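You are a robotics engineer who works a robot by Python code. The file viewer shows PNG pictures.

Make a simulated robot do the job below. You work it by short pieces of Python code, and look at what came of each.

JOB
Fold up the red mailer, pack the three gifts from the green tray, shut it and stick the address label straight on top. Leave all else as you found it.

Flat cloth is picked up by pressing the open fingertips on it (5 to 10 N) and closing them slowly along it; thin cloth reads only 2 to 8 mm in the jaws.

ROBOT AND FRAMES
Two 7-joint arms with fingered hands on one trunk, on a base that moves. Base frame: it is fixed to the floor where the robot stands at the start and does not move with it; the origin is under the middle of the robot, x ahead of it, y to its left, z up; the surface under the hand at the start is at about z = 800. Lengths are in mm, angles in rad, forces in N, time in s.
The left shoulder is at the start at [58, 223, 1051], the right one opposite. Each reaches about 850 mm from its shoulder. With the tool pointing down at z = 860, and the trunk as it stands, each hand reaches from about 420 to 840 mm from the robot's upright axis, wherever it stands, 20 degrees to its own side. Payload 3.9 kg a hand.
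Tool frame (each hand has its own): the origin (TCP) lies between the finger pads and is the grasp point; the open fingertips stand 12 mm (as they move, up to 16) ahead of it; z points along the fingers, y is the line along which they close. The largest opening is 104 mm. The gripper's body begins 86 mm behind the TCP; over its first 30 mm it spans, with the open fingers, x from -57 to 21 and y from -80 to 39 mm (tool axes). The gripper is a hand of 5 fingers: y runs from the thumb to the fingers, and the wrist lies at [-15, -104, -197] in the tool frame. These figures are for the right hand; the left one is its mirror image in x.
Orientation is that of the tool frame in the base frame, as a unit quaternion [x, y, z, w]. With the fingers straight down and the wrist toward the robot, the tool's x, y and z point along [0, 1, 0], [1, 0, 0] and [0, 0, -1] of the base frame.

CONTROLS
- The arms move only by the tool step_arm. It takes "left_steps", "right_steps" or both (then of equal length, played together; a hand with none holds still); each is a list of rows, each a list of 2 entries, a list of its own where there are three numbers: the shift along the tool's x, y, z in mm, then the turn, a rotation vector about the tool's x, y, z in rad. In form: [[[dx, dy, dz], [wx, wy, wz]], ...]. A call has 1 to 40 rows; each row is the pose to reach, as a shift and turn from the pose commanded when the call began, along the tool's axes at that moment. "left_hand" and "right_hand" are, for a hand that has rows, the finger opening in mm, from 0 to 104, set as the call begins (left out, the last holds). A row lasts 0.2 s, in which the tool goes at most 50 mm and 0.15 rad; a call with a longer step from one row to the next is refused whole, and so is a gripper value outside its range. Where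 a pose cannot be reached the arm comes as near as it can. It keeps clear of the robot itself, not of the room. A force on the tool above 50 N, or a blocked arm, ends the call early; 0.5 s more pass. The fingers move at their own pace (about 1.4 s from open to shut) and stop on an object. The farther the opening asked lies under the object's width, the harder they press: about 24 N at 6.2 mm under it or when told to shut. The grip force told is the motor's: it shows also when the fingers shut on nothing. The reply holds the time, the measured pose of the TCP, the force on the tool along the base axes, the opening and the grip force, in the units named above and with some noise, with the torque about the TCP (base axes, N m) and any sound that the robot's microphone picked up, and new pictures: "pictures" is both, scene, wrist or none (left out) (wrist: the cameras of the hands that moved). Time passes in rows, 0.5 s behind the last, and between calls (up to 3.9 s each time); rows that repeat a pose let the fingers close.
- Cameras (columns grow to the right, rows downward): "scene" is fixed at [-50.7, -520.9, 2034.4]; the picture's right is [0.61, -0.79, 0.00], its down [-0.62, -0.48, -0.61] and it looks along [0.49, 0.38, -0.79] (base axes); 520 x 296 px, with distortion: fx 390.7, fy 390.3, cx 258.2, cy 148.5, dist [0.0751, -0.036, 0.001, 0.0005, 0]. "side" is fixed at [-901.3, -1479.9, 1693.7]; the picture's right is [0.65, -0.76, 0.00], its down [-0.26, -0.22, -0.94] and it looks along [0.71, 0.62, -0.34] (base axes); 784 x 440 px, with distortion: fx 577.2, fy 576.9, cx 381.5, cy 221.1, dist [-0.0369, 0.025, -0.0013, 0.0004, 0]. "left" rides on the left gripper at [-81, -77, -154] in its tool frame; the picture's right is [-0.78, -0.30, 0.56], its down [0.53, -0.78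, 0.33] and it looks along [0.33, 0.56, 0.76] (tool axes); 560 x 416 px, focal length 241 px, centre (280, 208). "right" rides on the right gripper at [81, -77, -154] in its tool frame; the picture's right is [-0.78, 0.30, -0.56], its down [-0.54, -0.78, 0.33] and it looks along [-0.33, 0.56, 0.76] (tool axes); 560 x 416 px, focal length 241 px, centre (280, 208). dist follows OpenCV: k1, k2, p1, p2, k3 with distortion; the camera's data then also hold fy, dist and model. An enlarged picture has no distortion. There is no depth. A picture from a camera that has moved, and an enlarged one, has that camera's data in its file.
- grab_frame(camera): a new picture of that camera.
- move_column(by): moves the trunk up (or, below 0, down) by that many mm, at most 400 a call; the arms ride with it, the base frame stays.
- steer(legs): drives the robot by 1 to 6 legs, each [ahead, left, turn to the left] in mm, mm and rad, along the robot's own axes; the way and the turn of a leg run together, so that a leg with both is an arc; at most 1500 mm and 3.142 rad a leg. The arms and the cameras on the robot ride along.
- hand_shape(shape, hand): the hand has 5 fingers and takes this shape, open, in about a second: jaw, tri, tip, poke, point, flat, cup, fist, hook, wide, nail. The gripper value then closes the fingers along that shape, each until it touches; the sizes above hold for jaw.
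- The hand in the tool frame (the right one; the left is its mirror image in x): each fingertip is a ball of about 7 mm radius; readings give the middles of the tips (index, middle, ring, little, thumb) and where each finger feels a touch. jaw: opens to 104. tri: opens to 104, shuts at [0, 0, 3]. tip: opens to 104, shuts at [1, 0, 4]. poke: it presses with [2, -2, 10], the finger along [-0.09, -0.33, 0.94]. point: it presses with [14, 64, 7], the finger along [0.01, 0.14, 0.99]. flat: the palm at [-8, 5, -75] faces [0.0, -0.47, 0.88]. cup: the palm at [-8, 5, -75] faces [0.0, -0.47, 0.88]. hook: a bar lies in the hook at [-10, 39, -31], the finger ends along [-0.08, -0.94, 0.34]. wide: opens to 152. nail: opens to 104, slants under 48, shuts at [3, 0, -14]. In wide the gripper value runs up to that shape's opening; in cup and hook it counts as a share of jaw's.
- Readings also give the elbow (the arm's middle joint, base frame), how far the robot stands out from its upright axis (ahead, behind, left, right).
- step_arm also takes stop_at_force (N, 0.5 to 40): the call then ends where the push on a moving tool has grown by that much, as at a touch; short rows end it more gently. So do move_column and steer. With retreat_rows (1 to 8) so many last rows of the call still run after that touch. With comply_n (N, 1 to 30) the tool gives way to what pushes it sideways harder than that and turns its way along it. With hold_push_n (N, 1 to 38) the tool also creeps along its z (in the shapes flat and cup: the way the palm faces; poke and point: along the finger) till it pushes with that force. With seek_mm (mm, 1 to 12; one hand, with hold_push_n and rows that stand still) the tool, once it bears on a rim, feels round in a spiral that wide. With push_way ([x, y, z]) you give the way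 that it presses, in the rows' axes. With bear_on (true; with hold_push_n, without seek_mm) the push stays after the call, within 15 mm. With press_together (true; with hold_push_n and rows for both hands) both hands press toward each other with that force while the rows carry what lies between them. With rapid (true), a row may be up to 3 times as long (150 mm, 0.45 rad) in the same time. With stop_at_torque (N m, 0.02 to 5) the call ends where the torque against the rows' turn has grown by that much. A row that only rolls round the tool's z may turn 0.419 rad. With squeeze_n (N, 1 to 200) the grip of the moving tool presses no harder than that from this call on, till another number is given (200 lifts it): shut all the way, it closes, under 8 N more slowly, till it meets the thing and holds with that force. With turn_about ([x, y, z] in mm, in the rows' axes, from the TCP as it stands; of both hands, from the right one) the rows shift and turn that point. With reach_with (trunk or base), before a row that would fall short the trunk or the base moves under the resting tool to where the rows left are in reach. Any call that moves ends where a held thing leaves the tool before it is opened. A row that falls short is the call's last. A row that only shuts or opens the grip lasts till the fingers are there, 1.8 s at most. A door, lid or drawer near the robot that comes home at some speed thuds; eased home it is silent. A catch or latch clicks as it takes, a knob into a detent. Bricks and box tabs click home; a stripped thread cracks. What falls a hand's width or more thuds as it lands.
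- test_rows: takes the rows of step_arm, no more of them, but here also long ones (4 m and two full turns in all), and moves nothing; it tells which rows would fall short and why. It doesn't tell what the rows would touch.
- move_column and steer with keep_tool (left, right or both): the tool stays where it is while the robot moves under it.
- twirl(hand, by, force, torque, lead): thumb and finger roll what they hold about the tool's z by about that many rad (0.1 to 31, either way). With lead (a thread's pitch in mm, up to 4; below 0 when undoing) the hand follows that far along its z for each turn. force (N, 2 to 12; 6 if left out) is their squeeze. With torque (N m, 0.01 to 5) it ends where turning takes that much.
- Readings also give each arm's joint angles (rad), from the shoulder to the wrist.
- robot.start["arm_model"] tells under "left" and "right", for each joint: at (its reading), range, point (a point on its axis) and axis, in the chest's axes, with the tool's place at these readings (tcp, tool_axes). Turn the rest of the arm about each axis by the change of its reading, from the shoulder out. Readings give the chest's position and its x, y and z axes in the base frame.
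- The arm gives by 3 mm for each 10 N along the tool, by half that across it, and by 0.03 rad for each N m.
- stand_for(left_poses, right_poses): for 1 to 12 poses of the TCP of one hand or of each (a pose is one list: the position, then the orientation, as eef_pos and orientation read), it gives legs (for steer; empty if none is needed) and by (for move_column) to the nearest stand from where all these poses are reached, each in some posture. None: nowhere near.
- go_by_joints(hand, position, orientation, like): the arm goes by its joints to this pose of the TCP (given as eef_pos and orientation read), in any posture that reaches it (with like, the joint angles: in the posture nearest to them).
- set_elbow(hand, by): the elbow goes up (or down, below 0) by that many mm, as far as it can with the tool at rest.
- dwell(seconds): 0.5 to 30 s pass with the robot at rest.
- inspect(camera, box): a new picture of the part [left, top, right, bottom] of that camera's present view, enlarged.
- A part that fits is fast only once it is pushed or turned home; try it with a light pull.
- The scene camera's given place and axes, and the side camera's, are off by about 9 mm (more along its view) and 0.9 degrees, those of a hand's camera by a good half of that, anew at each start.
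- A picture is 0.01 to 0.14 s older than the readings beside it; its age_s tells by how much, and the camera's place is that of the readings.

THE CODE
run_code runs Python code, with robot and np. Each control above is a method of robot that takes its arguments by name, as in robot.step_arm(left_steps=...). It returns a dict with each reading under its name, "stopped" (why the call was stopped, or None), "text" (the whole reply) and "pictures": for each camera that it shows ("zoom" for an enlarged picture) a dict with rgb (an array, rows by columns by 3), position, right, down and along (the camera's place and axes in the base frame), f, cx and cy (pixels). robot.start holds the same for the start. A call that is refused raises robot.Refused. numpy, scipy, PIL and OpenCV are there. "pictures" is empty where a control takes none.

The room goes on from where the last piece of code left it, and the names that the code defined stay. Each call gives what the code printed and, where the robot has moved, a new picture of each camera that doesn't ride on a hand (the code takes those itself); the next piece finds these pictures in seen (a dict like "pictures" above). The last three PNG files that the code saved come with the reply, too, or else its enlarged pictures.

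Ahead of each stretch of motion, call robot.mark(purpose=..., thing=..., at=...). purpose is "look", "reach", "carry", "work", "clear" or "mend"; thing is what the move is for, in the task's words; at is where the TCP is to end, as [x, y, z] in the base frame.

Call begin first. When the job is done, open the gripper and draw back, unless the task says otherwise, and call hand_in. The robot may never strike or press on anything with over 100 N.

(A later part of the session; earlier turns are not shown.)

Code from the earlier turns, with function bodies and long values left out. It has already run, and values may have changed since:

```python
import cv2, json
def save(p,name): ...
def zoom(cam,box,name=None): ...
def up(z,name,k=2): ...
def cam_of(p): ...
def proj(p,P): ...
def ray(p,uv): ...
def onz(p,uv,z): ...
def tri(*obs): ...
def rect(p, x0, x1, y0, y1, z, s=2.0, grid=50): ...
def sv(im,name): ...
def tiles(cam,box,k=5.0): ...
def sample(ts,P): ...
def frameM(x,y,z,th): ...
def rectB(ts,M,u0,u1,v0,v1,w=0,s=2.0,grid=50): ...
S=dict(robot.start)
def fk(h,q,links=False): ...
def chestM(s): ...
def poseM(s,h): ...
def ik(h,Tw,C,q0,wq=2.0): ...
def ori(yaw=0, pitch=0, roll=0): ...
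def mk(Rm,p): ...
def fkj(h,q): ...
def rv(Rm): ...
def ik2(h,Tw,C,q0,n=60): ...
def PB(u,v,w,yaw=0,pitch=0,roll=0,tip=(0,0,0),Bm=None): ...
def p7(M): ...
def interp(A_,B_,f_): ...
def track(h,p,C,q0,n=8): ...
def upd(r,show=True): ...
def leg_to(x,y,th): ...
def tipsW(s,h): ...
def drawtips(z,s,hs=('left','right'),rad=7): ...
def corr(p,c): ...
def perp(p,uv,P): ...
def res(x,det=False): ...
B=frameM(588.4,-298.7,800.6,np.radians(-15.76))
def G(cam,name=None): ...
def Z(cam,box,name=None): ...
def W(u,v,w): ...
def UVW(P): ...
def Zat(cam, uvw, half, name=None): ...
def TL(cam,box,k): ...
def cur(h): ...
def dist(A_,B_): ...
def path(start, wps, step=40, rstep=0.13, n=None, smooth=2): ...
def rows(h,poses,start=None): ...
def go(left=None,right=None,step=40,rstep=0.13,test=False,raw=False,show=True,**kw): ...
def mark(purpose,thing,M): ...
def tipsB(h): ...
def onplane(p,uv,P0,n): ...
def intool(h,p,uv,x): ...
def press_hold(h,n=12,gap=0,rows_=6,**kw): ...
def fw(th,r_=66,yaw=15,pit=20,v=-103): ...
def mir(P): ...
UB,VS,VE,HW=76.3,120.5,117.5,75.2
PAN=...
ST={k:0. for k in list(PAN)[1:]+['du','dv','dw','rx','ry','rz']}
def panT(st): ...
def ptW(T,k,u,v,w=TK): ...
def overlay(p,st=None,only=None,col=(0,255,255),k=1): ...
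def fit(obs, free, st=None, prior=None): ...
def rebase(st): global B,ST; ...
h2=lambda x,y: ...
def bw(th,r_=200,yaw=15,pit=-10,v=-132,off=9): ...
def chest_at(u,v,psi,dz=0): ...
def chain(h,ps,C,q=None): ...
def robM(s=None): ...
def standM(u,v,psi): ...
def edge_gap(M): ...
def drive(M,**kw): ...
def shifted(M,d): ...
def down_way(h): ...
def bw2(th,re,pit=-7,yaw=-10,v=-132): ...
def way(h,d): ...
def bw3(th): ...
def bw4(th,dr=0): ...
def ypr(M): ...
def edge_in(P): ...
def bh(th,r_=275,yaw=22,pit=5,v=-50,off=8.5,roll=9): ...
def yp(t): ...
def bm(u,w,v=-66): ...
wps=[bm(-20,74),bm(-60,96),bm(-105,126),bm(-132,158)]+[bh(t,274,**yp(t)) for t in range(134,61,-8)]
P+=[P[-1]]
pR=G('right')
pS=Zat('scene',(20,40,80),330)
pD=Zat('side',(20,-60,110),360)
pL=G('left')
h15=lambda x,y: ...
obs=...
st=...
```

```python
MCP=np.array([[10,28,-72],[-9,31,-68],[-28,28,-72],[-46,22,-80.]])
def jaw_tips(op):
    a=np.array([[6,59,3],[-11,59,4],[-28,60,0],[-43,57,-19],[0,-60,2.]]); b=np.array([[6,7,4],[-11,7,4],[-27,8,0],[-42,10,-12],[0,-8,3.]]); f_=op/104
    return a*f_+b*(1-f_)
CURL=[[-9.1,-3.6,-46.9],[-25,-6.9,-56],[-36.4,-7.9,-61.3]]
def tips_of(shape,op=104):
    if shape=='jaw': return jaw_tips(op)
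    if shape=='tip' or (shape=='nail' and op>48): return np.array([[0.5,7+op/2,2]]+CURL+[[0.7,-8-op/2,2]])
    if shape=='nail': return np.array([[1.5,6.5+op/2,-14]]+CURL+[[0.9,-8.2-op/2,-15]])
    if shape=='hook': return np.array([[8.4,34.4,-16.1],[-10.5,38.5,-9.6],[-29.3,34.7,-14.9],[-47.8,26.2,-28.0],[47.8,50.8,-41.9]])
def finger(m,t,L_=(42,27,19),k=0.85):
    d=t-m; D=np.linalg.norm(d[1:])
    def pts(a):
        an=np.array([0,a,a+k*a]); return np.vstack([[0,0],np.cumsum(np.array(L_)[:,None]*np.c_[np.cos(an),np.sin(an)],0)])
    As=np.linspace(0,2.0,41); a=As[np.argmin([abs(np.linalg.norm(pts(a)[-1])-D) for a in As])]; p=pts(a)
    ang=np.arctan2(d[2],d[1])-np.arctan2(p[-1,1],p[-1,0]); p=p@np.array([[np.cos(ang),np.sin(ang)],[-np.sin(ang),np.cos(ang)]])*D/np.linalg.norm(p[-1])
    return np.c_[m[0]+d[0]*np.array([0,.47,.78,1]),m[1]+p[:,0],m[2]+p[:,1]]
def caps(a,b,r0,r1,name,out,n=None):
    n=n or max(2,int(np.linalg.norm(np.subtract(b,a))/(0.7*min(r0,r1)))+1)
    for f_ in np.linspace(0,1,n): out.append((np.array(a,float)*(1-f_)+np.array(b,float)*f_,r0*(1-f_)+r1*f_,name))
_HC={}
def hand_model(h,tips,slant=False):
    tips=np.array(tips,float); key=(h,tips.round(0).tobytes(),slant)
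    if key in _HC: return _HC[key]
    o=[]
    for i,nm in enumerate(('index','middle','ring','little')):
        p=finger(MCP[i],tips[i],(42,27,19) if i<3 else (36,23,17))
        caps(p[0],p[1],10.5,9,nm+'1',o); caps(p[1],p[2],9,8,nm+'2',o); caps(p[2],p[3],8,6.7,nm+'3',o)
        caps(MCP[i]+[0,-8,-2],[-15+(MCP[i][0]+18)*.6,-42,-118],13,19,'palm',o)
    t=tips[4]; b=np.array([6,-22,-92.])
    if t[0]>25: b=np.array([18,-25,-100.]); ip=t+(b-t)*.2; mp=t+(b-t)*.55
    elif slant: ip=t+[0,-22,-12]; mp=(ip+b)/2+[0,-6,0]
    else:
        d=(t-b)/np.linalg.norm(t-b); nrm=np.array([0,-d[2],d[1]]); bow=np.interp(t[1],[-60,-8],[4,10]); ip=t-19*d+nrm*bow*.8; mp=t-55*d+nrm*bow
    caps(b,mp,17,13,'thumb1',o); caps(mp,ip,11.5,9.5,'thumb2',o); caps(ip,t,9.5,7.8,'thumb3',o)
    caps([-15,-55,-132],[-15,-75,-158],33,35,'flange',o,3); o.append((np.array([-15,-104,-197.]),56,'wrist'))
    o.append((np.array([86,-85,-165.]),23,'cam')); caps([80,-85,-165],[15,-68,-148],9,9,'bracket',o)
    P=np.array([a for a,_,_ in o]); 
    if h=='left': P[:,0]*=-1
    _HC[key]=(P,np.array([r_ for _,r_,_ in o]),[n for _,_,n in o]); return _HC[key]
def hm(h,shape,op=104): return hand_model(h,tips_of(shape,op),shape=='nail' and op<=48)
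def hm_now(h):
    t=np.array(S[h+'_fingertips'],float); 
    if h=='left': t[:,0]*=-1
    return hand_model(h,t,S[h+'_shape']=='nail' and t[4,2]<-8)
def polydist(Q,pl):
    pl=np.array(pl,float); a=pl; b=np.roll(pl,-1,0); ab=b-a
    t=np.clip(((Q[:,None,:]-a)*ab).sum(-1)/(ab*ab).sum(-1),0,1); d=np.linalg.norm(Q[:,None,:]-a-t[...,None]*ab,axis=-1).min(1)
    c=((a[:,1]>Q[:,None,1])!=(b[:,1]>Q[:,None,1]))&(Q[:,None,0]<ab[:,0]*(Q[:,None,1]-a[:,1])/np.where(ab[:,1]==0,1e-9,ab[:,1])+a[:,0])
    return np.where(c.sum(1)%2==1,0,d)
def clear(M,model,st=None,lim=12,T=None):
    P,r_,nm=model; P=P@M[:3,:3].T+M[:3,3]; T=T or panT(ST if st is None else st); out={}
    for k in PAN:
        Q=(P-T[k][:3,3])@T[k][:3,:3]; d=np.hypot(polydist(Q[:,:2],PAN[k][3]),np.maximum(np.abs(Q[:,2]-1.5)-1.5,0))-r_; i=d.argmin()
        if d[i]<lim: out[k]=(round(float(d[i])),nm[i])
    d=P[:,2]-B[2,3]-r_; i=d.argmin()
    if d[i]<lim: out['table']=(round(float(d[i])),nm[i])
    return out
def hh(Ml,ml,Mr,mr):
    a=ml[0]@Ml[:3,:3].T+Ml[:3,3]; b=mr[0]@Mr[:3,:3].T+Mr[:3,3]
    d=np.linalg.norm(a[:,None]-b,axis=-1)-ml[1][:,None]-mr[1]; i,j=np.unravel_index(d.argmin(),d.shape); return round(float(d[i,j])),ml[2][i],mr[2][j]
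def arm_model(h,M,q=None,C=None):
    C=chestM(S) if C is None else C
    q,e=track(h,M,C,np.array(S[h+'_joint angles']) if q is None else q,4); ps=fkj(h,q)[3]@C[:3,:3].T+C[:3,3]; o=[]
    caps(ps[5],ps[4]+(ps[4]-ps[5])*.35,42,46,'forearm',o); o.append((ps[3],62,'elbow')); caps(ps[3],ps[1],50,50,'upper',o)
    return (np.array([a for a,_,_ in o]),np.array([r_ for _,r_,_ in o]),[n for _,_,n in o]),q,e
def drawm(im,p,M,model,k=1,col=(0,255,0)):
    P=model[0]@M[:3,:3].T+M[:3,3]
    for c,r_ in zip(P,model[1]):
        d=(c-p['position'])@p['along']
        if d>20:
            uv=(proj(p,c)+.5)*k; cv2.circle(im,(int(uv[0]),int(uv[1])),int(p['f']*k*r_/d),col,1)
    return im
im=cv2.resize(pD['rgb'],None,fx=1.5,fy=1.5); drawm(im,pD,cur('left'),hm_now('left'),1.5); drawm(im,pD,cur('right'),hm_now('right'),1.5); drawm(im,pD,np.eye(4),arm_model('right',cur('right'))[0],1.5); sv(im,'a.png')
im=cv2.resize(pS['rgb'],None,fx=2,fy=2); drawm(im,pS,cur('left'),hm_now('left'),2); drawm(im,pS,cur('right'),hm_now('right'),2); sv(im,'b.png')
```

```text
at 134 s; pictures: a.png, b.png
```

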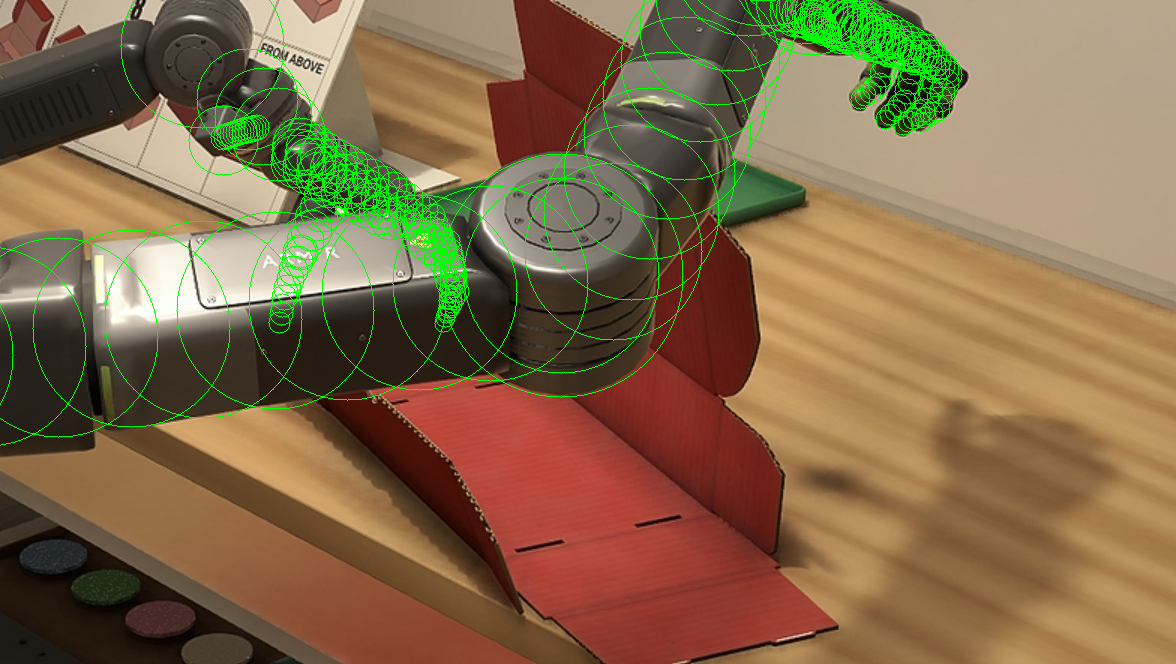

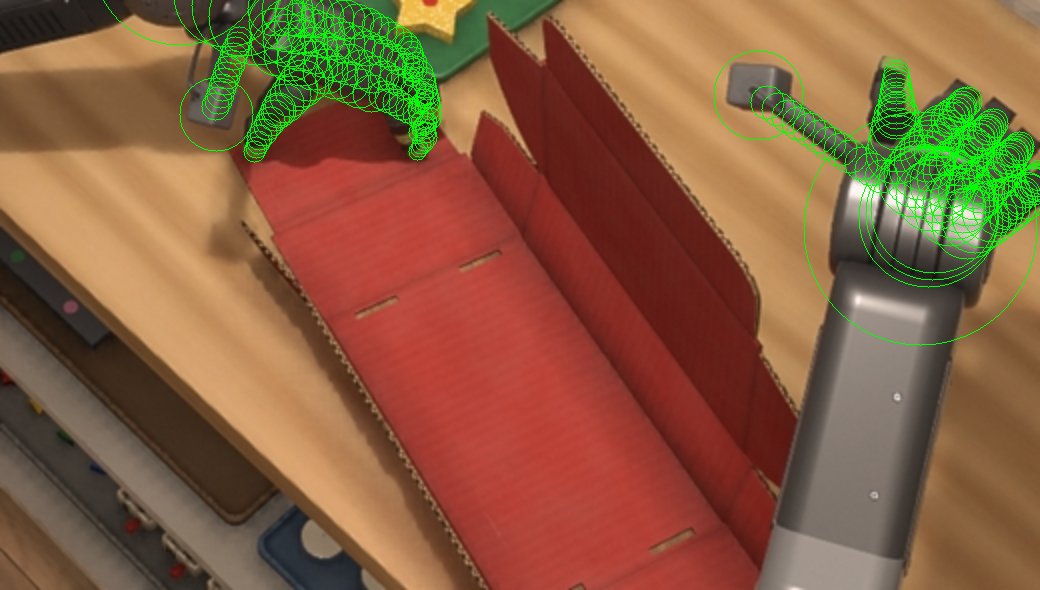

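```python
def ear_pt(name,beta,s,d,r_=7,st=None,**kw):
    s_=dict(ST if st is None else st); s_[name]=beta; s_.update(kw); T=panT(s_)
    su=1 if name[3]=='B' else -1; sg=1 if name[4]=='L' else -1
    return UVW(ptW(T,name,su*(UB+s),sg*(VE+d),-r_)),s_
def show_path(h,items,model,arm=True,lim=10):
    q=np.array(S[h+'_joint angles'])
    for lab,M,st_ in items:
        am,q,e=arm_model(h,M,q); c=clear(M,model,st_,lim); c.update({k+'*':v for k,v in clear(np.eye(4),am,st_,lim+10).items()})
        print(lab,'ik',round(e),'q4',round(q[3],1),'q6',round(q[5],1),c)
for shape,op,yaw,pit,roll in(('nail',62,10,5,40),('jaw',60,10,5,40)):
    md=hm('right',shape,op); tp=tips_of(shape,op); it=[]
    for b_,al in((-12,85),(0,85),(30,97),(60,92),(90,86),(115,82),(135,78)):
        p,s_=ear_pt('earBR',b_,32,60,back=al); s_['earBR']=max(b_,-1); it.append(('B%d %s'%(b_,p.round(0)),PB(*p,yaw,pit,roll,tip=tp[0]),s_))
    for b_,al in((-20,69),(-7,69),(30,80),(60,77),(90,70),(115,66),(135,62)):
        p,s_=ear_pt('earFR',b_,35,60,8,front=al,earBR=66); s_['earFR']=max(b_,-7); it.append(('F%d %s'%(b_,p.round(0)),PB(*p,yaw,pit,roll,tip=tp[4]),s_))
    print(shape); show_path('right',it,md)
```

```text
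nail
B-12 [ 100. -174.   32.] ik 0 q4 1.7 q6 -0.5 {'earBR': (4, 'middle2')}
B0 [  88. -177.   33.] ik 0 q4 1.8 q6 -0.5 {'earBR': (0, 'index3')}
B30 [  50. -174.   31.] ik 0 q4 1.9 q6 -0.5 {'earBR': (0, 'index3')}
B60 [  28. -155.   32.] ik 0 q4 2.0 q6 -0.5 {'earBR': (0, 'index3')}
B90 [  19. -126.   38.] ik 0 q4 2.1 q6 -0.5 {'earBR': (0, 'index3')}
B115 [  23. -100.   41.] ik 0 q4 2.1 q6 -0.6 {'earBR': (0, 'index2')}
B135 [ 36. -81.  43.] ik 0 q4 2.0 q6 -0.7 {'earBR': (-4, 'index2')}
F-20 [-116. -171.   24.] ik 0 q4 2.3 q6 -0.4 {'earFR': (-1, 'thumb2')}
F-7 [-104. -176.   28.] ik 0 q4 2.2 q6 -0.4 {'earFR': (-7, 'thumb2')}
F30 [ -61. -174.   40.] ik 0 q4 2.1 q6 -0.5 {'earFR': (0, 'thumb3')}
F60 [ -38. -156.   46.] ik 0 q4 2.0 q6 -0.6 {'earFR': (0, 'thumb3'), 'earBR': (2, 'index3')}
F90 [ -32. -127.   55.] ik 0 q4 2.0 q6 -0.6 {'earFR': (0, 'thumb3'), 'earBR': (-5, 'index2'), 'flapR': (8, 'index1')}
F115 [ -37. -101.   57.] ik 0 q4 2.0 q6 -0.7 {'earFR': (0, 'thumb3'), 'earBR': (-6, 'ring1')}
F135 [-49. -82.  55.] ik 0 q4 2.1 q6 -0.7 {'earFR': (0, 'thumb3'), 'earBR': (-2, 'little1')}
jaw
B-12 [ 100. -174.   32.] ik 0 q4 1.7 q6 -0.5 {'table': (6, 'ring3')}
B0 [  88. -177.   33.] ik 0 q4 1.8 q6 -0.5 {'earBR': (0, 'index3'), 'table': (7, 'ring3')}
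B30 [  50. -174.   31.] ik 0 q4 1.9 q6 -0.5 {'earBR': (0, 'index3'), 'sideR': (3, 'ring3'), 'spineR': (2, 'ring3'), 'rollR': (2, 'ring3'), 'table': (5, 'ring3')}
B60 [  28. -155.   32.] ik 0 q4 2.0 q6 -0.5 {'earBR': (0, 'index3'), 'sideR': (3, 'ring3'), 'spineR': (6, 'little3'), 'rollR': (6, 'little3'), 'table': (6, 'ring3')}
B90 [  19. -126.   38.] ik 0 q4 2.1 q6 -0.5 {'earBR': (0, 'index3'), 'sideR': (9, 'ring3')}
B115 [  23. -100.   41.] ik 0 q4 2.1 q6 -0.6 {'earBR': (0, 'index3')}
B135 [ 36. -81.  43.] ik 0 q4 2.0 q6 -0.7 {'earBR': (-2, 'index2')}
F-20 [-116. -171.   24.] ik 0 q4 2.3 q6 -0.4 {'earFR': (-1, 'thumb2'), 'sideR': (3, 'ring3'), 'spineR': (6, 'little3'), 'rollR': (6, 'little3'), 'table': (6, 'ring3')}
F-7 [-104. -176.   28.] ik 0 q4 2.2 q6 -0.4 {'earFR': (-7, 'thumb2'), 'sideR': (8, 'ring3'), 'spineR': (9, 'ring3')}
F30 [ -61. -174.   40.] ik 0 q4 2.1 q6 -0.5 {'earFR': (0, 'thumb3'), 'earBR': (5, 'index3')}
F60 [ -38. -156.   46.] ik 0 q4 2.0 q6 -0.6 {'earFR': (0, 'thumb3'), 'earBR': (-4, 'index3')}
F90 [ -32. -127.   55.] ik 0 q4 2.0 q6 -0.6 {'earFR': (0, 'thumb3'), 'earBR': (-8, 'middle3'), 'flapR': (8, 'middle1')}
F115 [ -37. -101.   57.] ik 0 q4 2.1 q6 -0.7 {'earFR': (0, 'thumb3'), 'earBR': (-8, 'ring2')}
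F135 [-49. -82.  55.] ik 0 q4 2.1 q6 -0.7 {'earFR': (0, 'thumb3'), 'earBR': (-9, 'little2')}
at 134 s; pictures: none, as the robot has not moved
```

```python
def check(h,P,model,st=None,lim=10,every=1):
    q=np.array(S[h+'_joint angles']); T=panT(ST if st is None else st); worst={}; emax=0
    for i,M in enumerate(P):
        if i%every and i!=len(P)-1: continue
        am,q,e=arm_model(h,M,q); emax=max(emax,e); c=clear(M,model,lim=lim,T=T); c.update({k+'*':v for k,v in clear(np.eye(4),am,lim=lim+10,T=T).items()})
        for k,v in c.items():
            if k not in worst or v[0]<worst[k][0]: worst[k]=v+(i,)
    print(h,len(P),'rows; ik',round(emax),worst)
tp=tips_of('nail',62); md=hm('right','nail',62)
def EB(b_,al,s=32,d=60): return PB(*ear_pt('earBR',b_,s,d,back=al)[0],10,5,40,tip=tp[0])
app=[PB(205,-190,215,15,8,18,tip=tp[0]),PB(150,-225,100,10,5,35,tip=tp[0]),PB(108,-195,40,10,5,40,tip=tp[0]),EB(-12,85)]
Pa=path(cur('right'),app,40); check('right',Pa,hm('right','nail',100)); print(clear(cur('right'),hm('right','nail',104),lim=40))
go(right=Pa,raw=True,test=True)
```

```text
right 10 rows; ik 0 {'earBR': (4, 'middle2', 9)}
{}
test: every row is in reach
right fingertips at the last pose, as now bent (base frame): [[589.0, -484.0, 851.0], [591.0, -494.0, 834.0], [580.0, -508.0, 826.0], [563.0, -528.0, 824.0], [605.0, -473.0, 897.0]]
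at 136 s; pictures: scene, side
```

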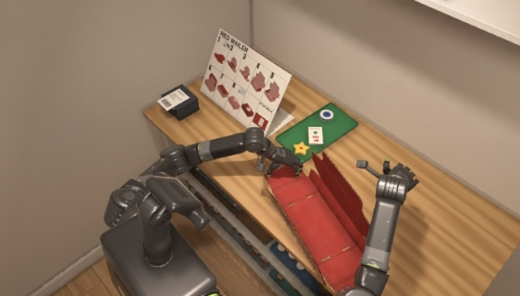

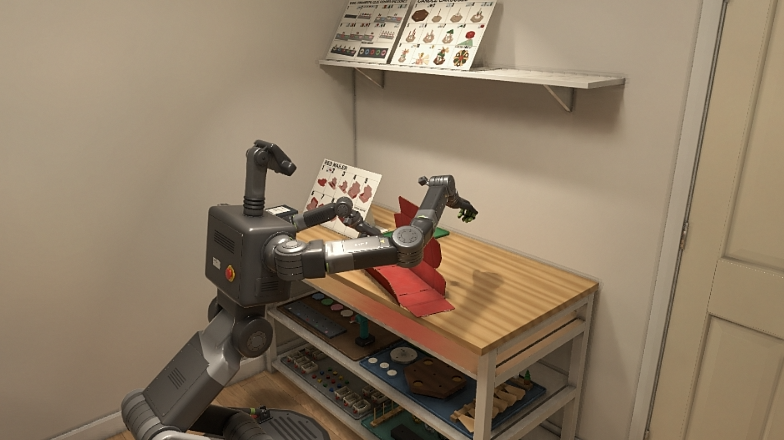

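```python
mark('reach','red mailer back right ear',app[-1])
r=upd(robot.hand_shape(shape='nail',hand='right'),False)
r=go(right=app,right_hand=62); print(tipsB('right')[[0,4]],S['right_fingertips'])
pR=G('right'); sv(np.hstack([overlay(pR),pR['rgb']]),'a.png')
pS=Zat('scene',(20,40,80),330); sv(overlay(pS,k=2),'b.png')
```

```text
t 140.8 stopped: None
  l uvw [ -3.  236.   12.9] F [-1.   2.1 19.9] w 92.6 g 0.0 q [1.18, 0.55, -0.84, 1.56, 1.02, -1.25, 0.04]
  r uvw [  63.2 -181.6   29.2] F [ 0.2 -0.4 -0.6] w 62.0 g 0.1 q [1.15, 1.27, -1.12, 1.74, 1.58, -0.53, 0.68]
  > left_touch: [-, [8.3, 59.3, 11.8], -, -, [-3.7, -65.4, 8.2]]
  > right joints allow a turn about the tool's z of: [2.967, 0.0]
  > stops so far: 1, the hardest at 50 N
[[ 101.2 -179.9   34.2]
 [  26.1 -188.1   29.9]] [[-0.5, 38.2, -3.8], [-9.8, -2.7, -46.7], [-25.0, -7.7, -55.0], [-37.1, -9.3, -61.3], [0.5, -37.5, -3.7]]
at 143 s; pictures: scene, side, a.png, b.png
```

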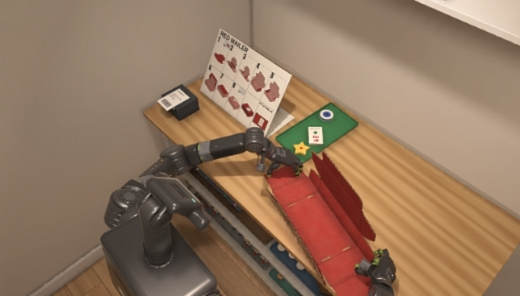

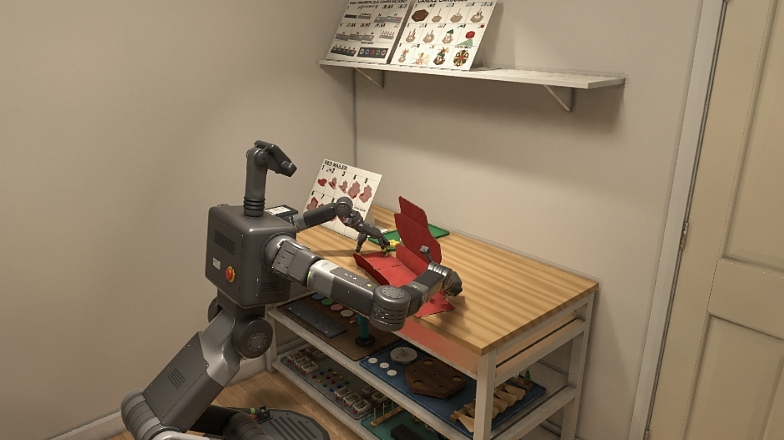

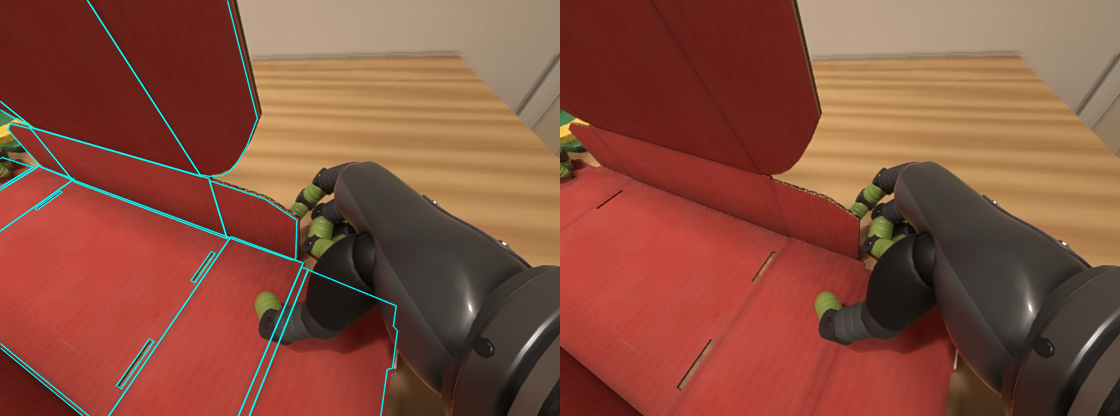

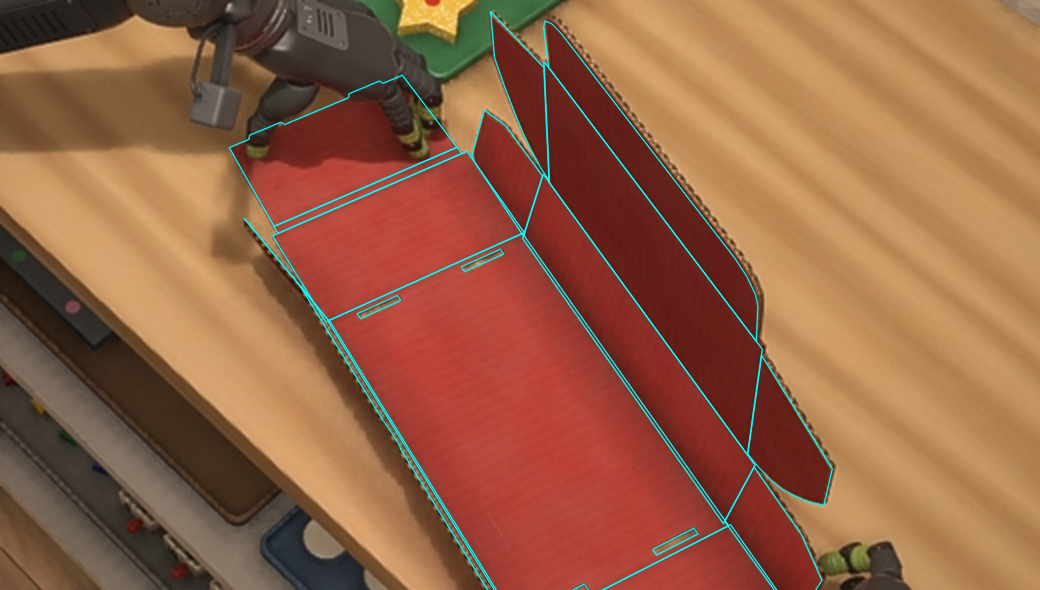

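```python
tp=np.array(S['right_fingertips']); md=hm_now('right')
def EB(b_,al,s=33,d=57): return PB(*ear_pt('earBR',b_,s,d,back=al)[0],10,5,40,tip=tp[0])
wps=[EB(b_,al) for b_,al in((-4,85),(8,90),(22,93),(40,92),(58,90),(75,88),(90,86),(105,84),(118,82),(130,80))]
P=path(cur('right'),wps,13); P+=[P[-1]]*5
mark('work','red mailer back right ear',P[-1])
r=go(right=P,raw=True); print(tipsB('right')[[0,4]])
st=dict(ST,earBR=130,back=81)
pR=G('right'); sv(np.hstack([overlay(pR,st),pR['rgb']]),'a.png')
pS=Zat('scene',(20,-20,80),330); sv(overlay(pS,st,k=2),'b.png')
```

```text
t 146.8 stopped: None
  l uvw [ -2.8 235.8  12.7] F [-0.1  2.2 18.9] w 92.3 g 0.0 q [1.19, 0.55, -0.84, 1.56, 1.03, -1.26, 0.05]
  r uvw [ -4.5 -88.8  38.6] F [ 0.  -0.5 -0.2] w 62.4 g 0.0 q [1.16, 1.2, -1.14, 2.07, 0.96, -0.66, 1.36]
  > left_touch: [-, [8.1, 59.6, 10.9], -, -, [-4.1, -64.7, 7.8]]
  > right_touch: [[3.4, 45.6, -0.3], -, -, -, -]
  > right joints allow a turn about the tool's z of: [2.269, -0.349]
  > stops so far: 1, the hardest at 50 N
[[ 33.5 -87.   43.8]
 [-41.6 -95.4  39.2]]
at 149 s; pictures: scene, side, a.png, b.png
```

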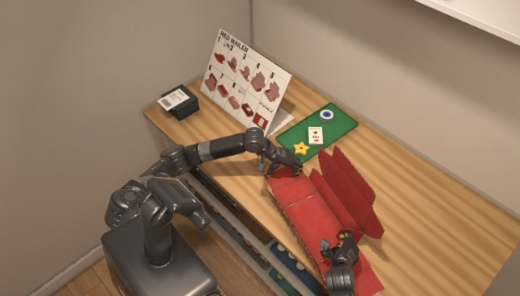

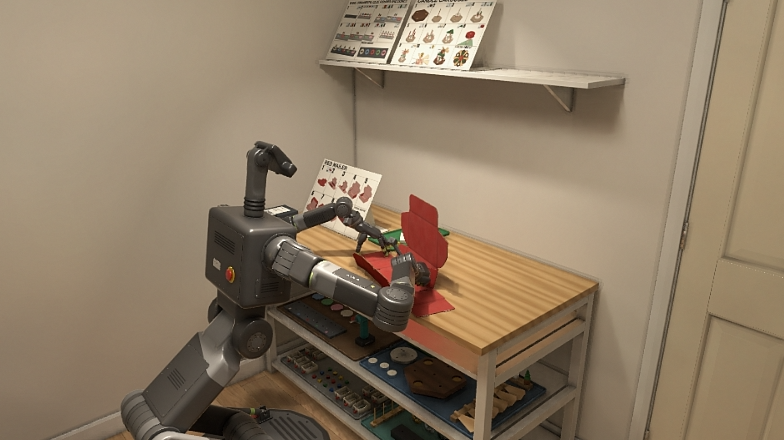

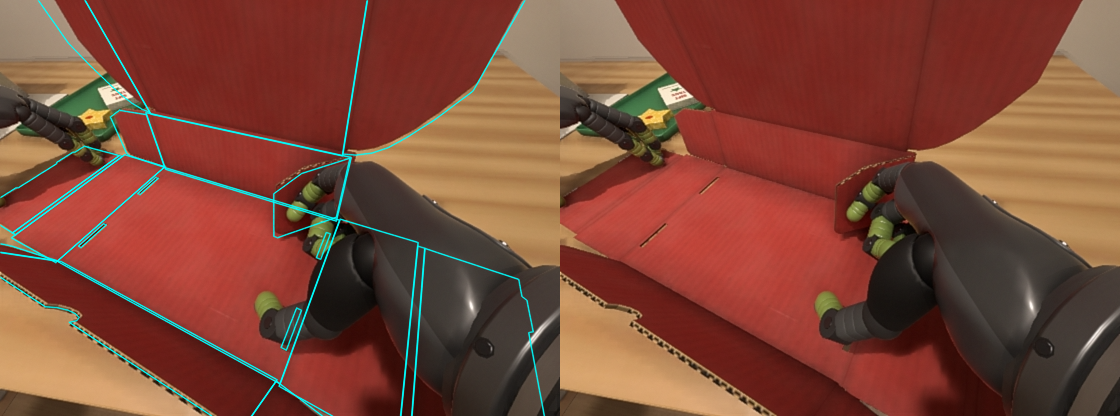

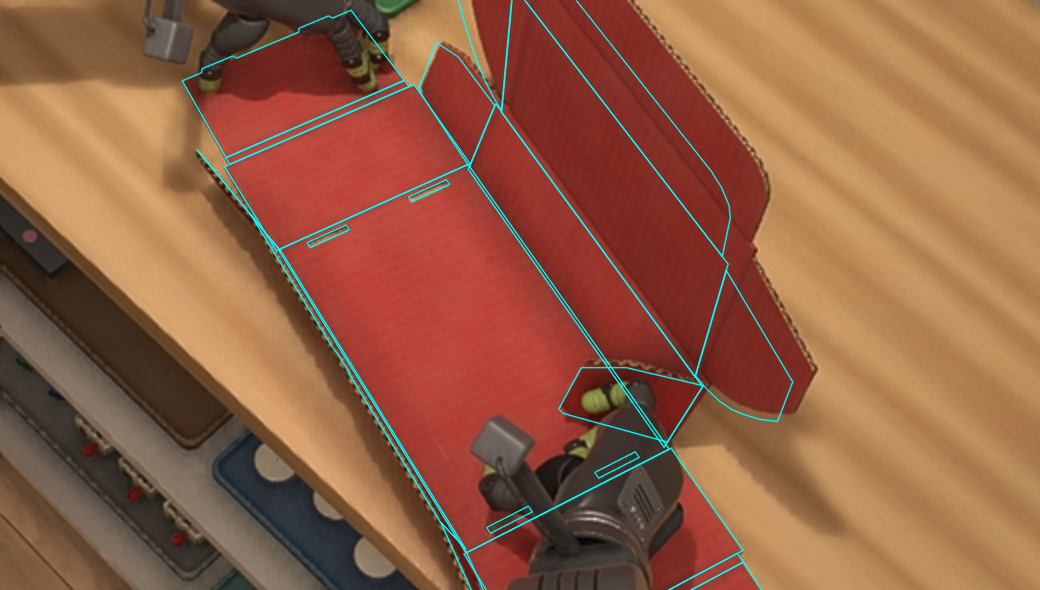

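```python
def EF(b_,al,yaw=-8,pit=20,s=38,d=57): return PB(*ear_pt('earFR',b_,s,d,8,front=al)[0],yaw,pit,40,tip=tp[4])
out=[EB(110,82),EB(90,85),EB(70,85),PB(15,-178,38,8,8,40,tip=tp[0]),PB(-75,-212,36,0,15,40,tip=tp[4]),PB(-118,-207,32,-8,20,40,tip=tp[4]),PB(-124,-180,30,-8,20,40,tip=tp[4]),EF(-18,69)]
Po=path(cur('right'),out,22); check('right',Po[4:],md,dict(ST,earBR=66))
seq=((-7,69,-8,20),(8,76,-8,20),(25,80,-8,20),(42,80,-8,20),(60,78,-8,20),(75,75,-6,18),(90,72,-2,15),(105,69,3,12),(118,66,6,10),(130,63,8,8))
show_path('right',[(b_,EF(b_,al,y_,p_),dict(ST,earBR=66,earFR=b_,front=al)) for b_,al,y_,p_ in seq],md)
go(right=Po,raw=True,test=True)
```

```text
right 8 rows; ik 24 {'earFR': (10, 'middle2', 7)}
-7 ik 11 q4 2.5 q6 -1.0 {'earFR': (0, 'thumb3')}
8 ik 0 q4 2.5 q6 -1.0 {'earFR': (0, 'thumb3')}
25 ik 0 q4 2.4 q6 -0.9 {'earFR': (0, 'thumb3')}
42 ik 0 q4 2.4 q6 -1.0 {'earFR': (0, 'thumb3')}
60 ik 0 q4 2.3 q6 -1.0 {'earFR': (0, 'thumb3')}
75 ik 0 q4 2.3 q6 -0.9 {'earFR': (0, 'thumb3')}
90 ik 0 q4 2.3 q6 -0.9 {'earFR': (0, 'thumb3'), 'earBR': (-2, 'index3')}
105 ik 0 q4 2.2 q6 -0.8 {'earFR': (0, 'thumb3'), 'earBR': (0, 'index3')}
118 ik 0 q4 2.2 q6 -0.7 {'earFR': (0, 'thumb3'), 'earBR': (-1, 'ring1')}
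130 ik 0 q4 2.2 q6 -0.7 {'earFR': (0, 'thumb3'), 'earBR': (-2, 'little1')}
test: right hand would fall short: row 10, 11, 12 (row 10: joint 4 at its end (1 is at the shoulder); short by 11.0 mm and 0.035 rad; the last pose is in reach with the trunk moved by 50.0 mm; with reach_with the robot looks for a place from which the rows are in reach)
right fingertips at the last pose, as now bent (base frame): [[454.0, -436.0, 846.0], [396.0, -427.0, 862.0], [382.0, -437.0, 856.0], [372.0, -446.0, 852.0], [402.0, -383.0, 827.0]]
at 151 s; pictures: scene, side
```

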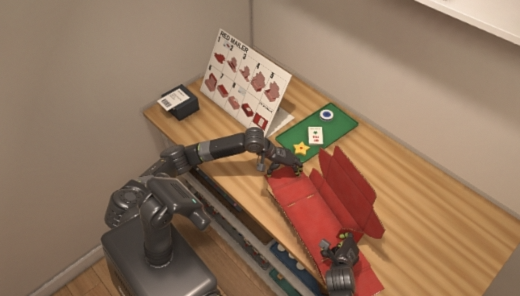

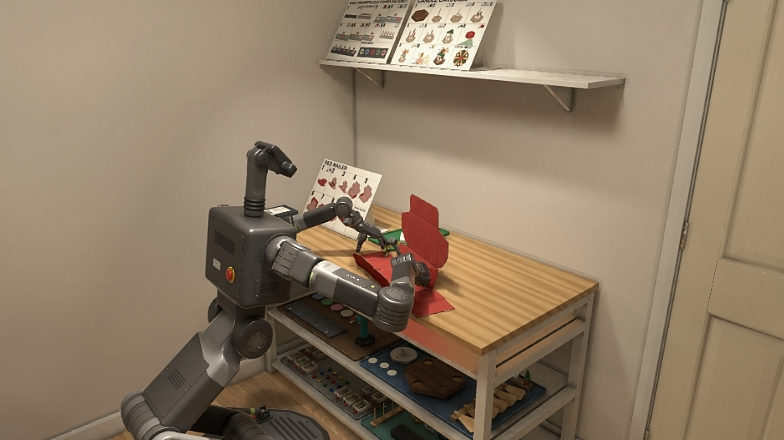

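```python
out=[EB(110,82),EB(90,85),EB(70,85),PB(15,-178,38,8,5,40,tip=tp[0]),PB(-75,-212,38,5,5,40,tip=tp[4]),PB(-118,-208,38,5,5,40,tip=tp[4]),PB(-126,-182,38,5,5,40,tip=tp[4]),EF(-20,69,5,5,45)]
seq=((-7,69,4,6,45),(8,76,0,10,43),(25,80,-5,15,40),(42,80,-8,19,38),(60,78,-8,20,38),(75,75,-6,18,38),(90,72,-2,15,36),(105,69,3,12,34),(118,66,6,10,33),(130,64,8,8,33))
Po=path(cur('right'),out,22); Pf=path(out[-1],[EF(*a) for a in seq],13); Pf+=[Pf[-1]]*5
go(right=Po+Pf,raw=True,test=True); print(len(Po),len(Pf))
mark('reach','red mailer front right ear',out[-1])
r=go(right=Po,raw=True); print(tipsB('right')[[0,4]])
st=dict(ST,earBR=66); pR=G('right'); sv(np.hstack([overlay(pR,st),pR['rgb']]),'a.png')
```

```text
test: every row is in reach
right fingertips at the last pose, as now bent (base frame): [[569.0, -368.0, 861.0], [516.0, -384.0, 883.0], [506.0, -398.0, 879.0], [499.0, -410.0, 875.0], [499.0, -339.0, 853.0]]
11 20
t 155.7 stopped: None
  l uvw [ -3.  236.   12.9] F [ 1.4  1.7 20.2] w 92.7 g 0.2 q [1.18, 0.55, -0.84, 1.56, 1.02, -1.26, 0.05]
  r uvw [ -83.3 -163.9   33. ] F [0.4 0.1 0. ] w 62.4 g 0.0 q [1.08, 1.59, -1.24, 2.35, 0.7, -0.47, 1.68]
  > left_touch: [-, [7.5, 60.1, 12.4], -, -, [-3.7, -65.4, 7.8]]
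  > right joints allow a turn about the tool's z of: [1.92, -0.349]
  > stops so far: 1, the hardest at 50 N
[[ -45.3 -165.5   38. ]
 [-121.8 -167.6   33.5]]
at 156 s; pictures: scene, side, a.png
```

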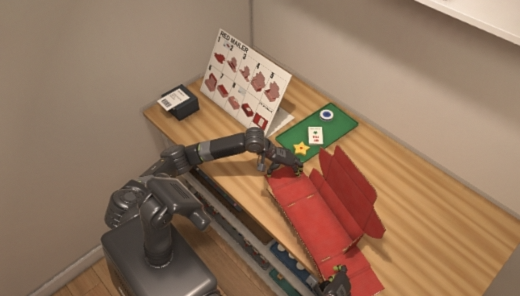

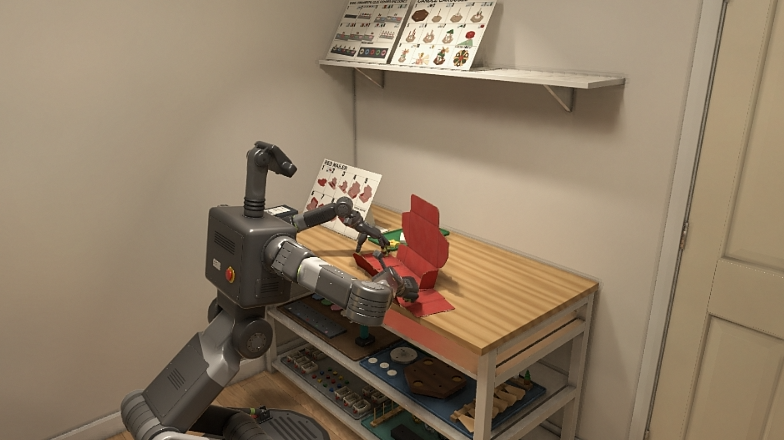

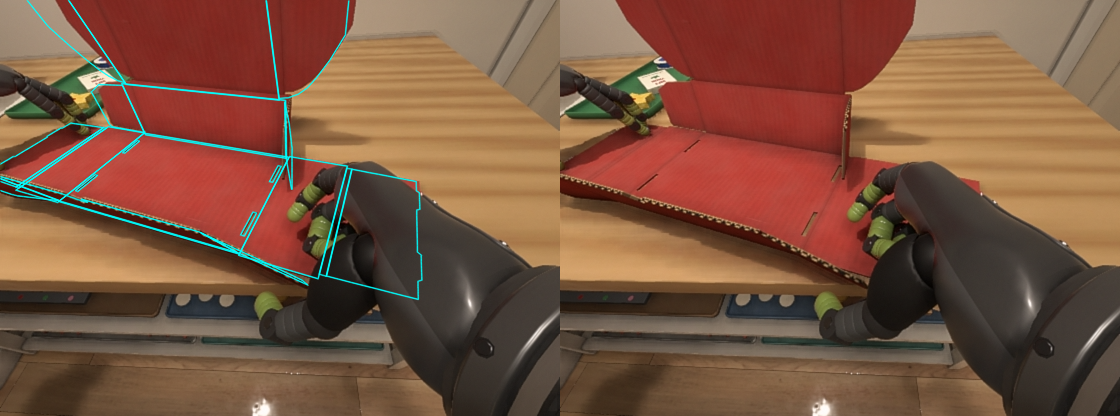

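```python
pS=Zat('scene',(30,-20,100),330); pD=Zat('side',(30,-60,130),330)
st=dict(ST,earBR=75,back=76)
sv(overlay(pS,st,k=2),'b.png'); sv(overlay(pD,st,k=1.5),'a.png')
```

```text
at 160 s; pictures: b.png, a.png
```

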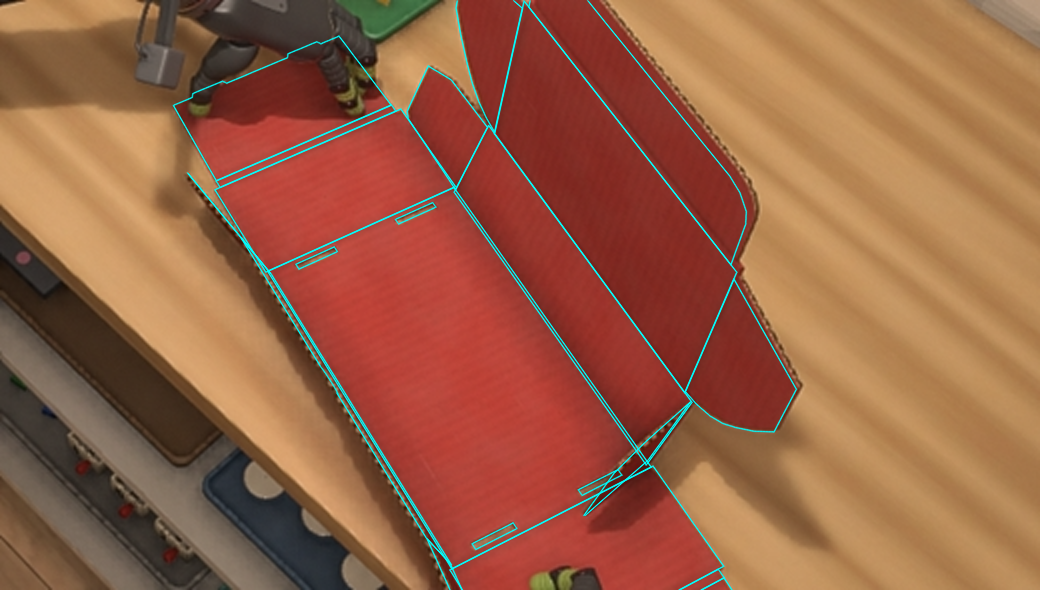

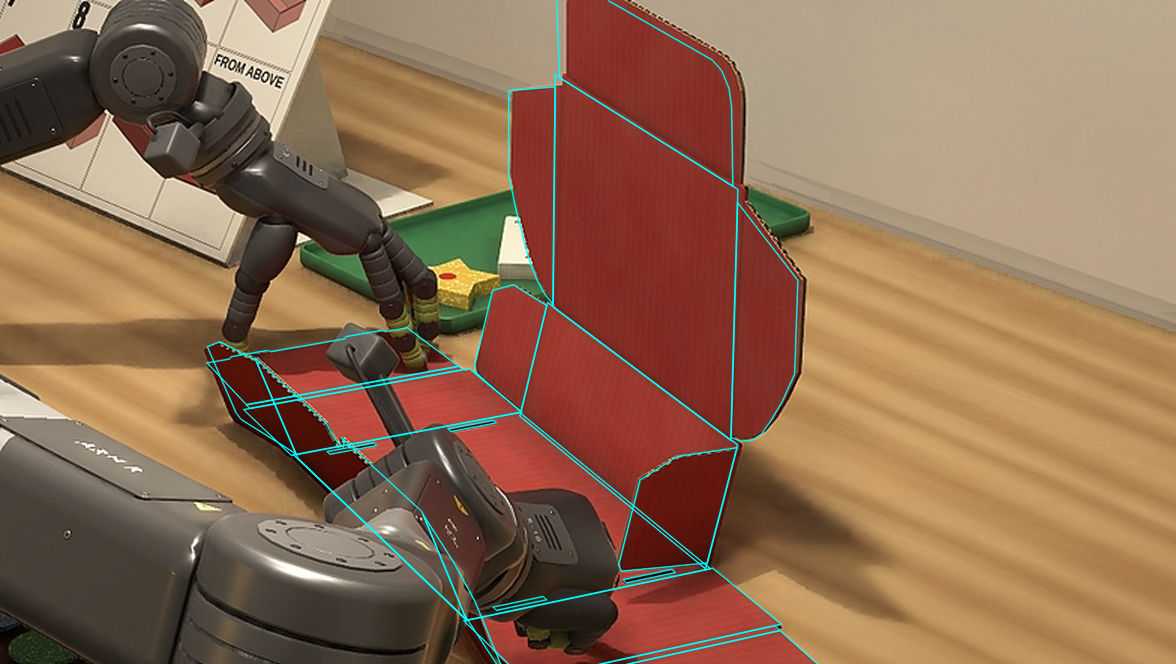

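```python
ST.update(earBR=75,back=76,lid=13.5,tuck=0)
seq=((-7,69,4,6,45),(8,76,0,10,43),(25,80,-5,15,40),(42,80,-8,19,38),(60,78,-8,20,38),(75,75,-6,18,36),(90,72,-2,15,33),(105,69,3,12,30),(120,66,6,10,28),(135,64,6,8,27))
Pf=path(cur('right'),[EF(*a) for a in seq],13); Pf+=[Pf[-1]]*5
mark('work','red mailer front right ear',Pf[-1])
r=go(right=Pf,raw=True); print(tipsB('right')[[0,4]])
st=dict(ST,earFR=135,front=64); pR=G('right'); sv(np.hstack([overlay(pR,st),pR['rgb']]),'a.png')
pS=Zat('scene',(-20,-80,50),250); sv(overlay(pS,st,k=2),'b.png')
```

```text
t 164.6 stopped: None
  l uvw [ -2.8 236.   13. ] F [-0.9  1.7 20.6] w 92.4 g 0.1 q [1.18, 0.55, -0.84, 1.56, 1.02, -1.26, 0.05]
  r uvw [ -7.2 -82.2  46.9] F [-0.4  0.1  1.4] w 62.4 g 0.0 q [1.32, 1.21, -1.34, 2.15, 0.67, -0.7, 1.72]
  > left_touch: [-, [7.5, 60.7, 12.2], -, -, [-5.0, -63.8, 7.7]]
  > right_touch: [[3.1, 45.6, 0.2], -, -, -, [4.1, -45.7, -0.9]]
  > right joints allow a turn about the tool's z of: [1.92, -0.524]
  > stops so far: 1, the hardest at 50 N
[[ 30.5 -84.6  53.6]
 [-45.8 -85.1  45.7]]
at 166 s; pictures: scene, side, a.png, b.png
```

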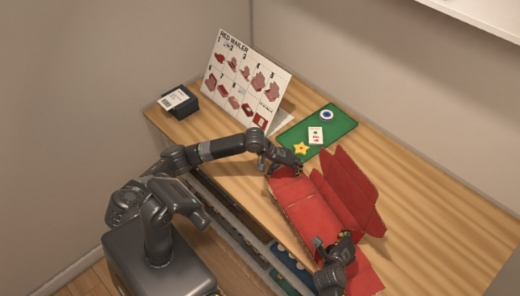

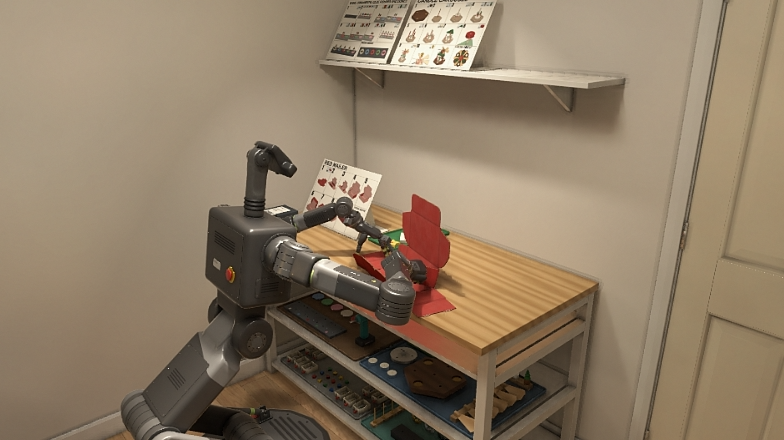

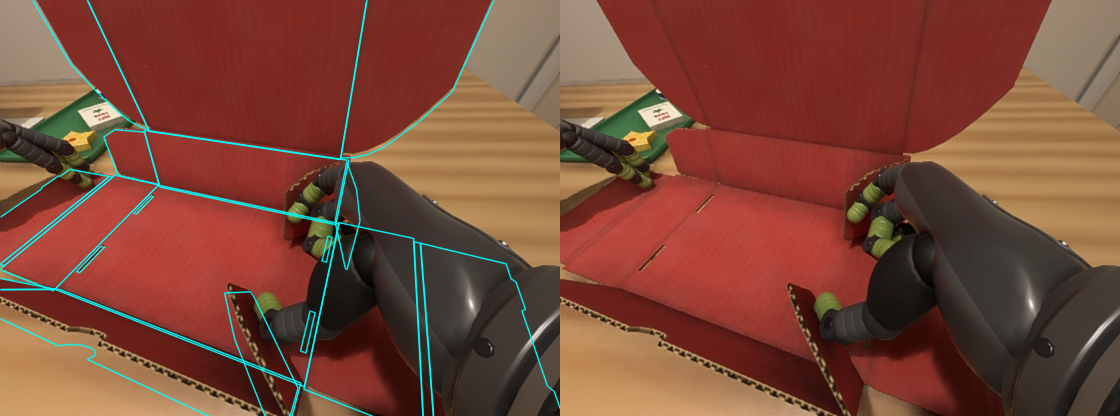

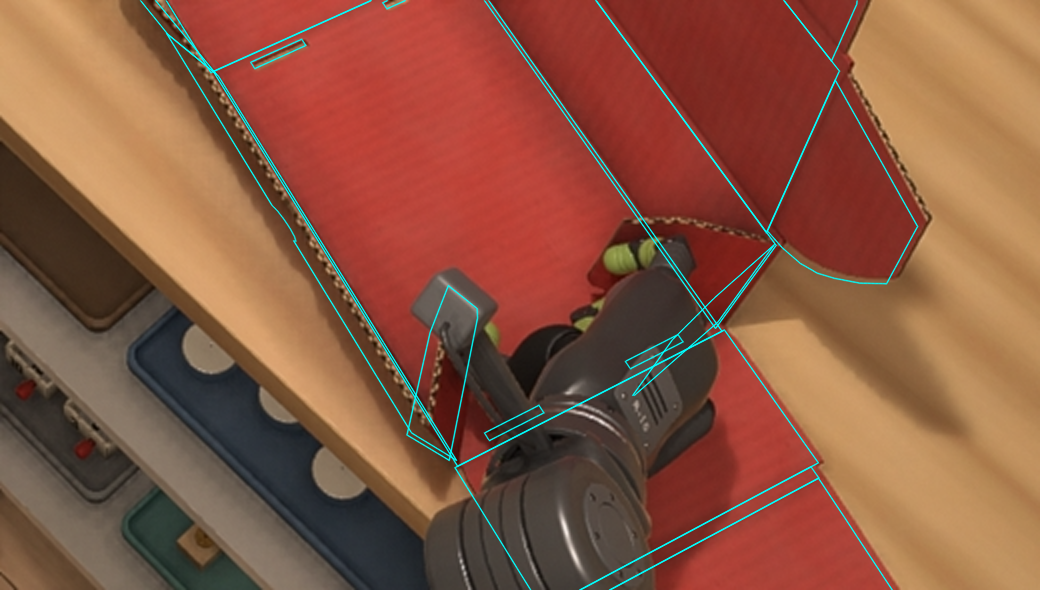

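```python
ST.update(earBR=78,earFR=78,front=70,back=75)
def FWP(al,v=45,r_=52,yaw=0,dp=0,lift=0):
    a=np.radians(al); return PB(-UB-r_*np.cos(a),v,1.5+r_*np.sin(a)+lift,yaw,90-al+dp)
r1=[PB(-42,-125,47,6,8,40,tip=tp[4]),PB(-42,-165,50,8,8,38,tip=tp[4])]
r2=[PB(-45,-235,62,45,22,18,tip=tp[4]),PB(-45,-298,45,78,35,0,tip=tp[4]),PB(-45,-298,16,78,35,0,tip=tp[4])]
l1=[PB(-3,232,45,-25,2),PB(-50,130,112,-12,12),FWP(70,r_=100),FWP(70)]
Pr=path(cur('right'),r1,20); Pr2=path(r1[-1],r2,35); Pl=path(cur('left'),l1,35); n=max(len(Pr2),len(Pl))
Pr2=path(r1[-1],r2,n=n); Pl=path(cur('left'),l1,n=n)
check('right',Pr2,md); check('left',Pl,hm('left','jaw',40)); check('left',Pl[:3],hm('left','jaw',90))
go(right=Pr+Pr2,left=[cur('left')]*len(Pr)+Pl,raw=True,test=True)
```

```text
right 12 rows; ik 0 {'table': (8, 'thumb3', 11)}
left 12 rows; ik 0 {'table*': (8, 'elbow', 11)}
left 3 rows; ik 0 {}
test: every row is in reach
left fingertips at the last pose, as now bent (base frame): [[558.0, -225.0, 853.0], [567.0, -210.0, 853.0], [574.0, -194.0, 857.0], [572.0, -178.0, 873.0], [463.0, -175.0, 818.0]]
right fingertips at the last pose, as now bent (base frame): [[451.0, -481.0, 859.0], [423.0, -533.0, 872.0], [431.0, -549.0, 876.0], [437.0, -560.0, 880.0], [413.0, -532.0, 816.0]]
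at 169 s; pictures: scene, side
```

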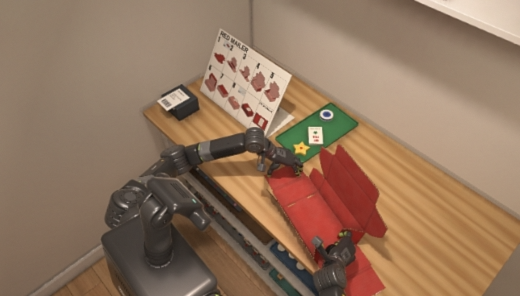

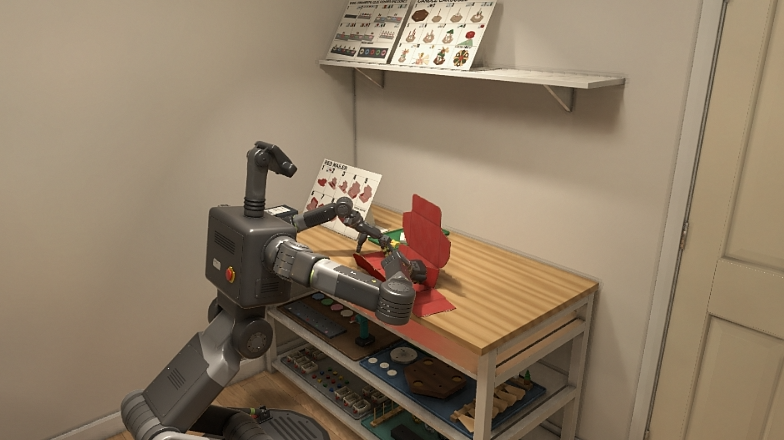

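```python
mark('clear','red mailer right ears',r1[-1])
r=go(right=Pr,raw=True,show=False)
mark('reach','red mailer front wall and right side panel',l1[-1])
r=go(left=[l1[0]],step=20,show=False)
r=go(left=l1[1:],right=r2,step=35,left_hand=36); print(tipsB('left'),tipsB('right')[[0,4]])
pR=G('right'); pL=G('left'); sv(np.vstack([np.hstack([overlay(pL),overlay(pR)]),np.hstack([pL['rgb'],pR['rgb']])]),'a.png')
pS=Zat('scene',(0,-60,50),330); sv(overlay(pS,k=2),'b.png')
```

```text
t 178.6 stopped: None
  l uvw [-91.6  44.9  50.2] F [-0.6  0.3  1. ] w 37.0 g 0.1 q [1.12, 0.25, -1.17, 2.15, 0.15, -1.71, 1.08]
  r uvw [ -37.9 -269.7   35.9] F [ 0.2 -0.  -0.2] w 62.1 g 0.2 q [0.18, 1.0, 0.23, 1.63, 2.16, -1.29, -1.21]
  > left joints allow a turn about the tool's z of: [4.363, -0.698]
  > right joints allow a turn about the tool's z of: [1.047, -2.094]
  > stops so far: 1, the hardest at 50 N
[[ -66.5   38.7   55.2]
 [ -66.    56.1   55.1]
 [ -66.8   72.8   59.6]
 [ -70.    87.3   70.7]
 [-115.2   45.1   38.7]] [[ -31.1 -241.5   61. ]
 [ -45.2 -302.3   18.4]]
at 179 s; pictures: scene, side, a.png, b.png
```

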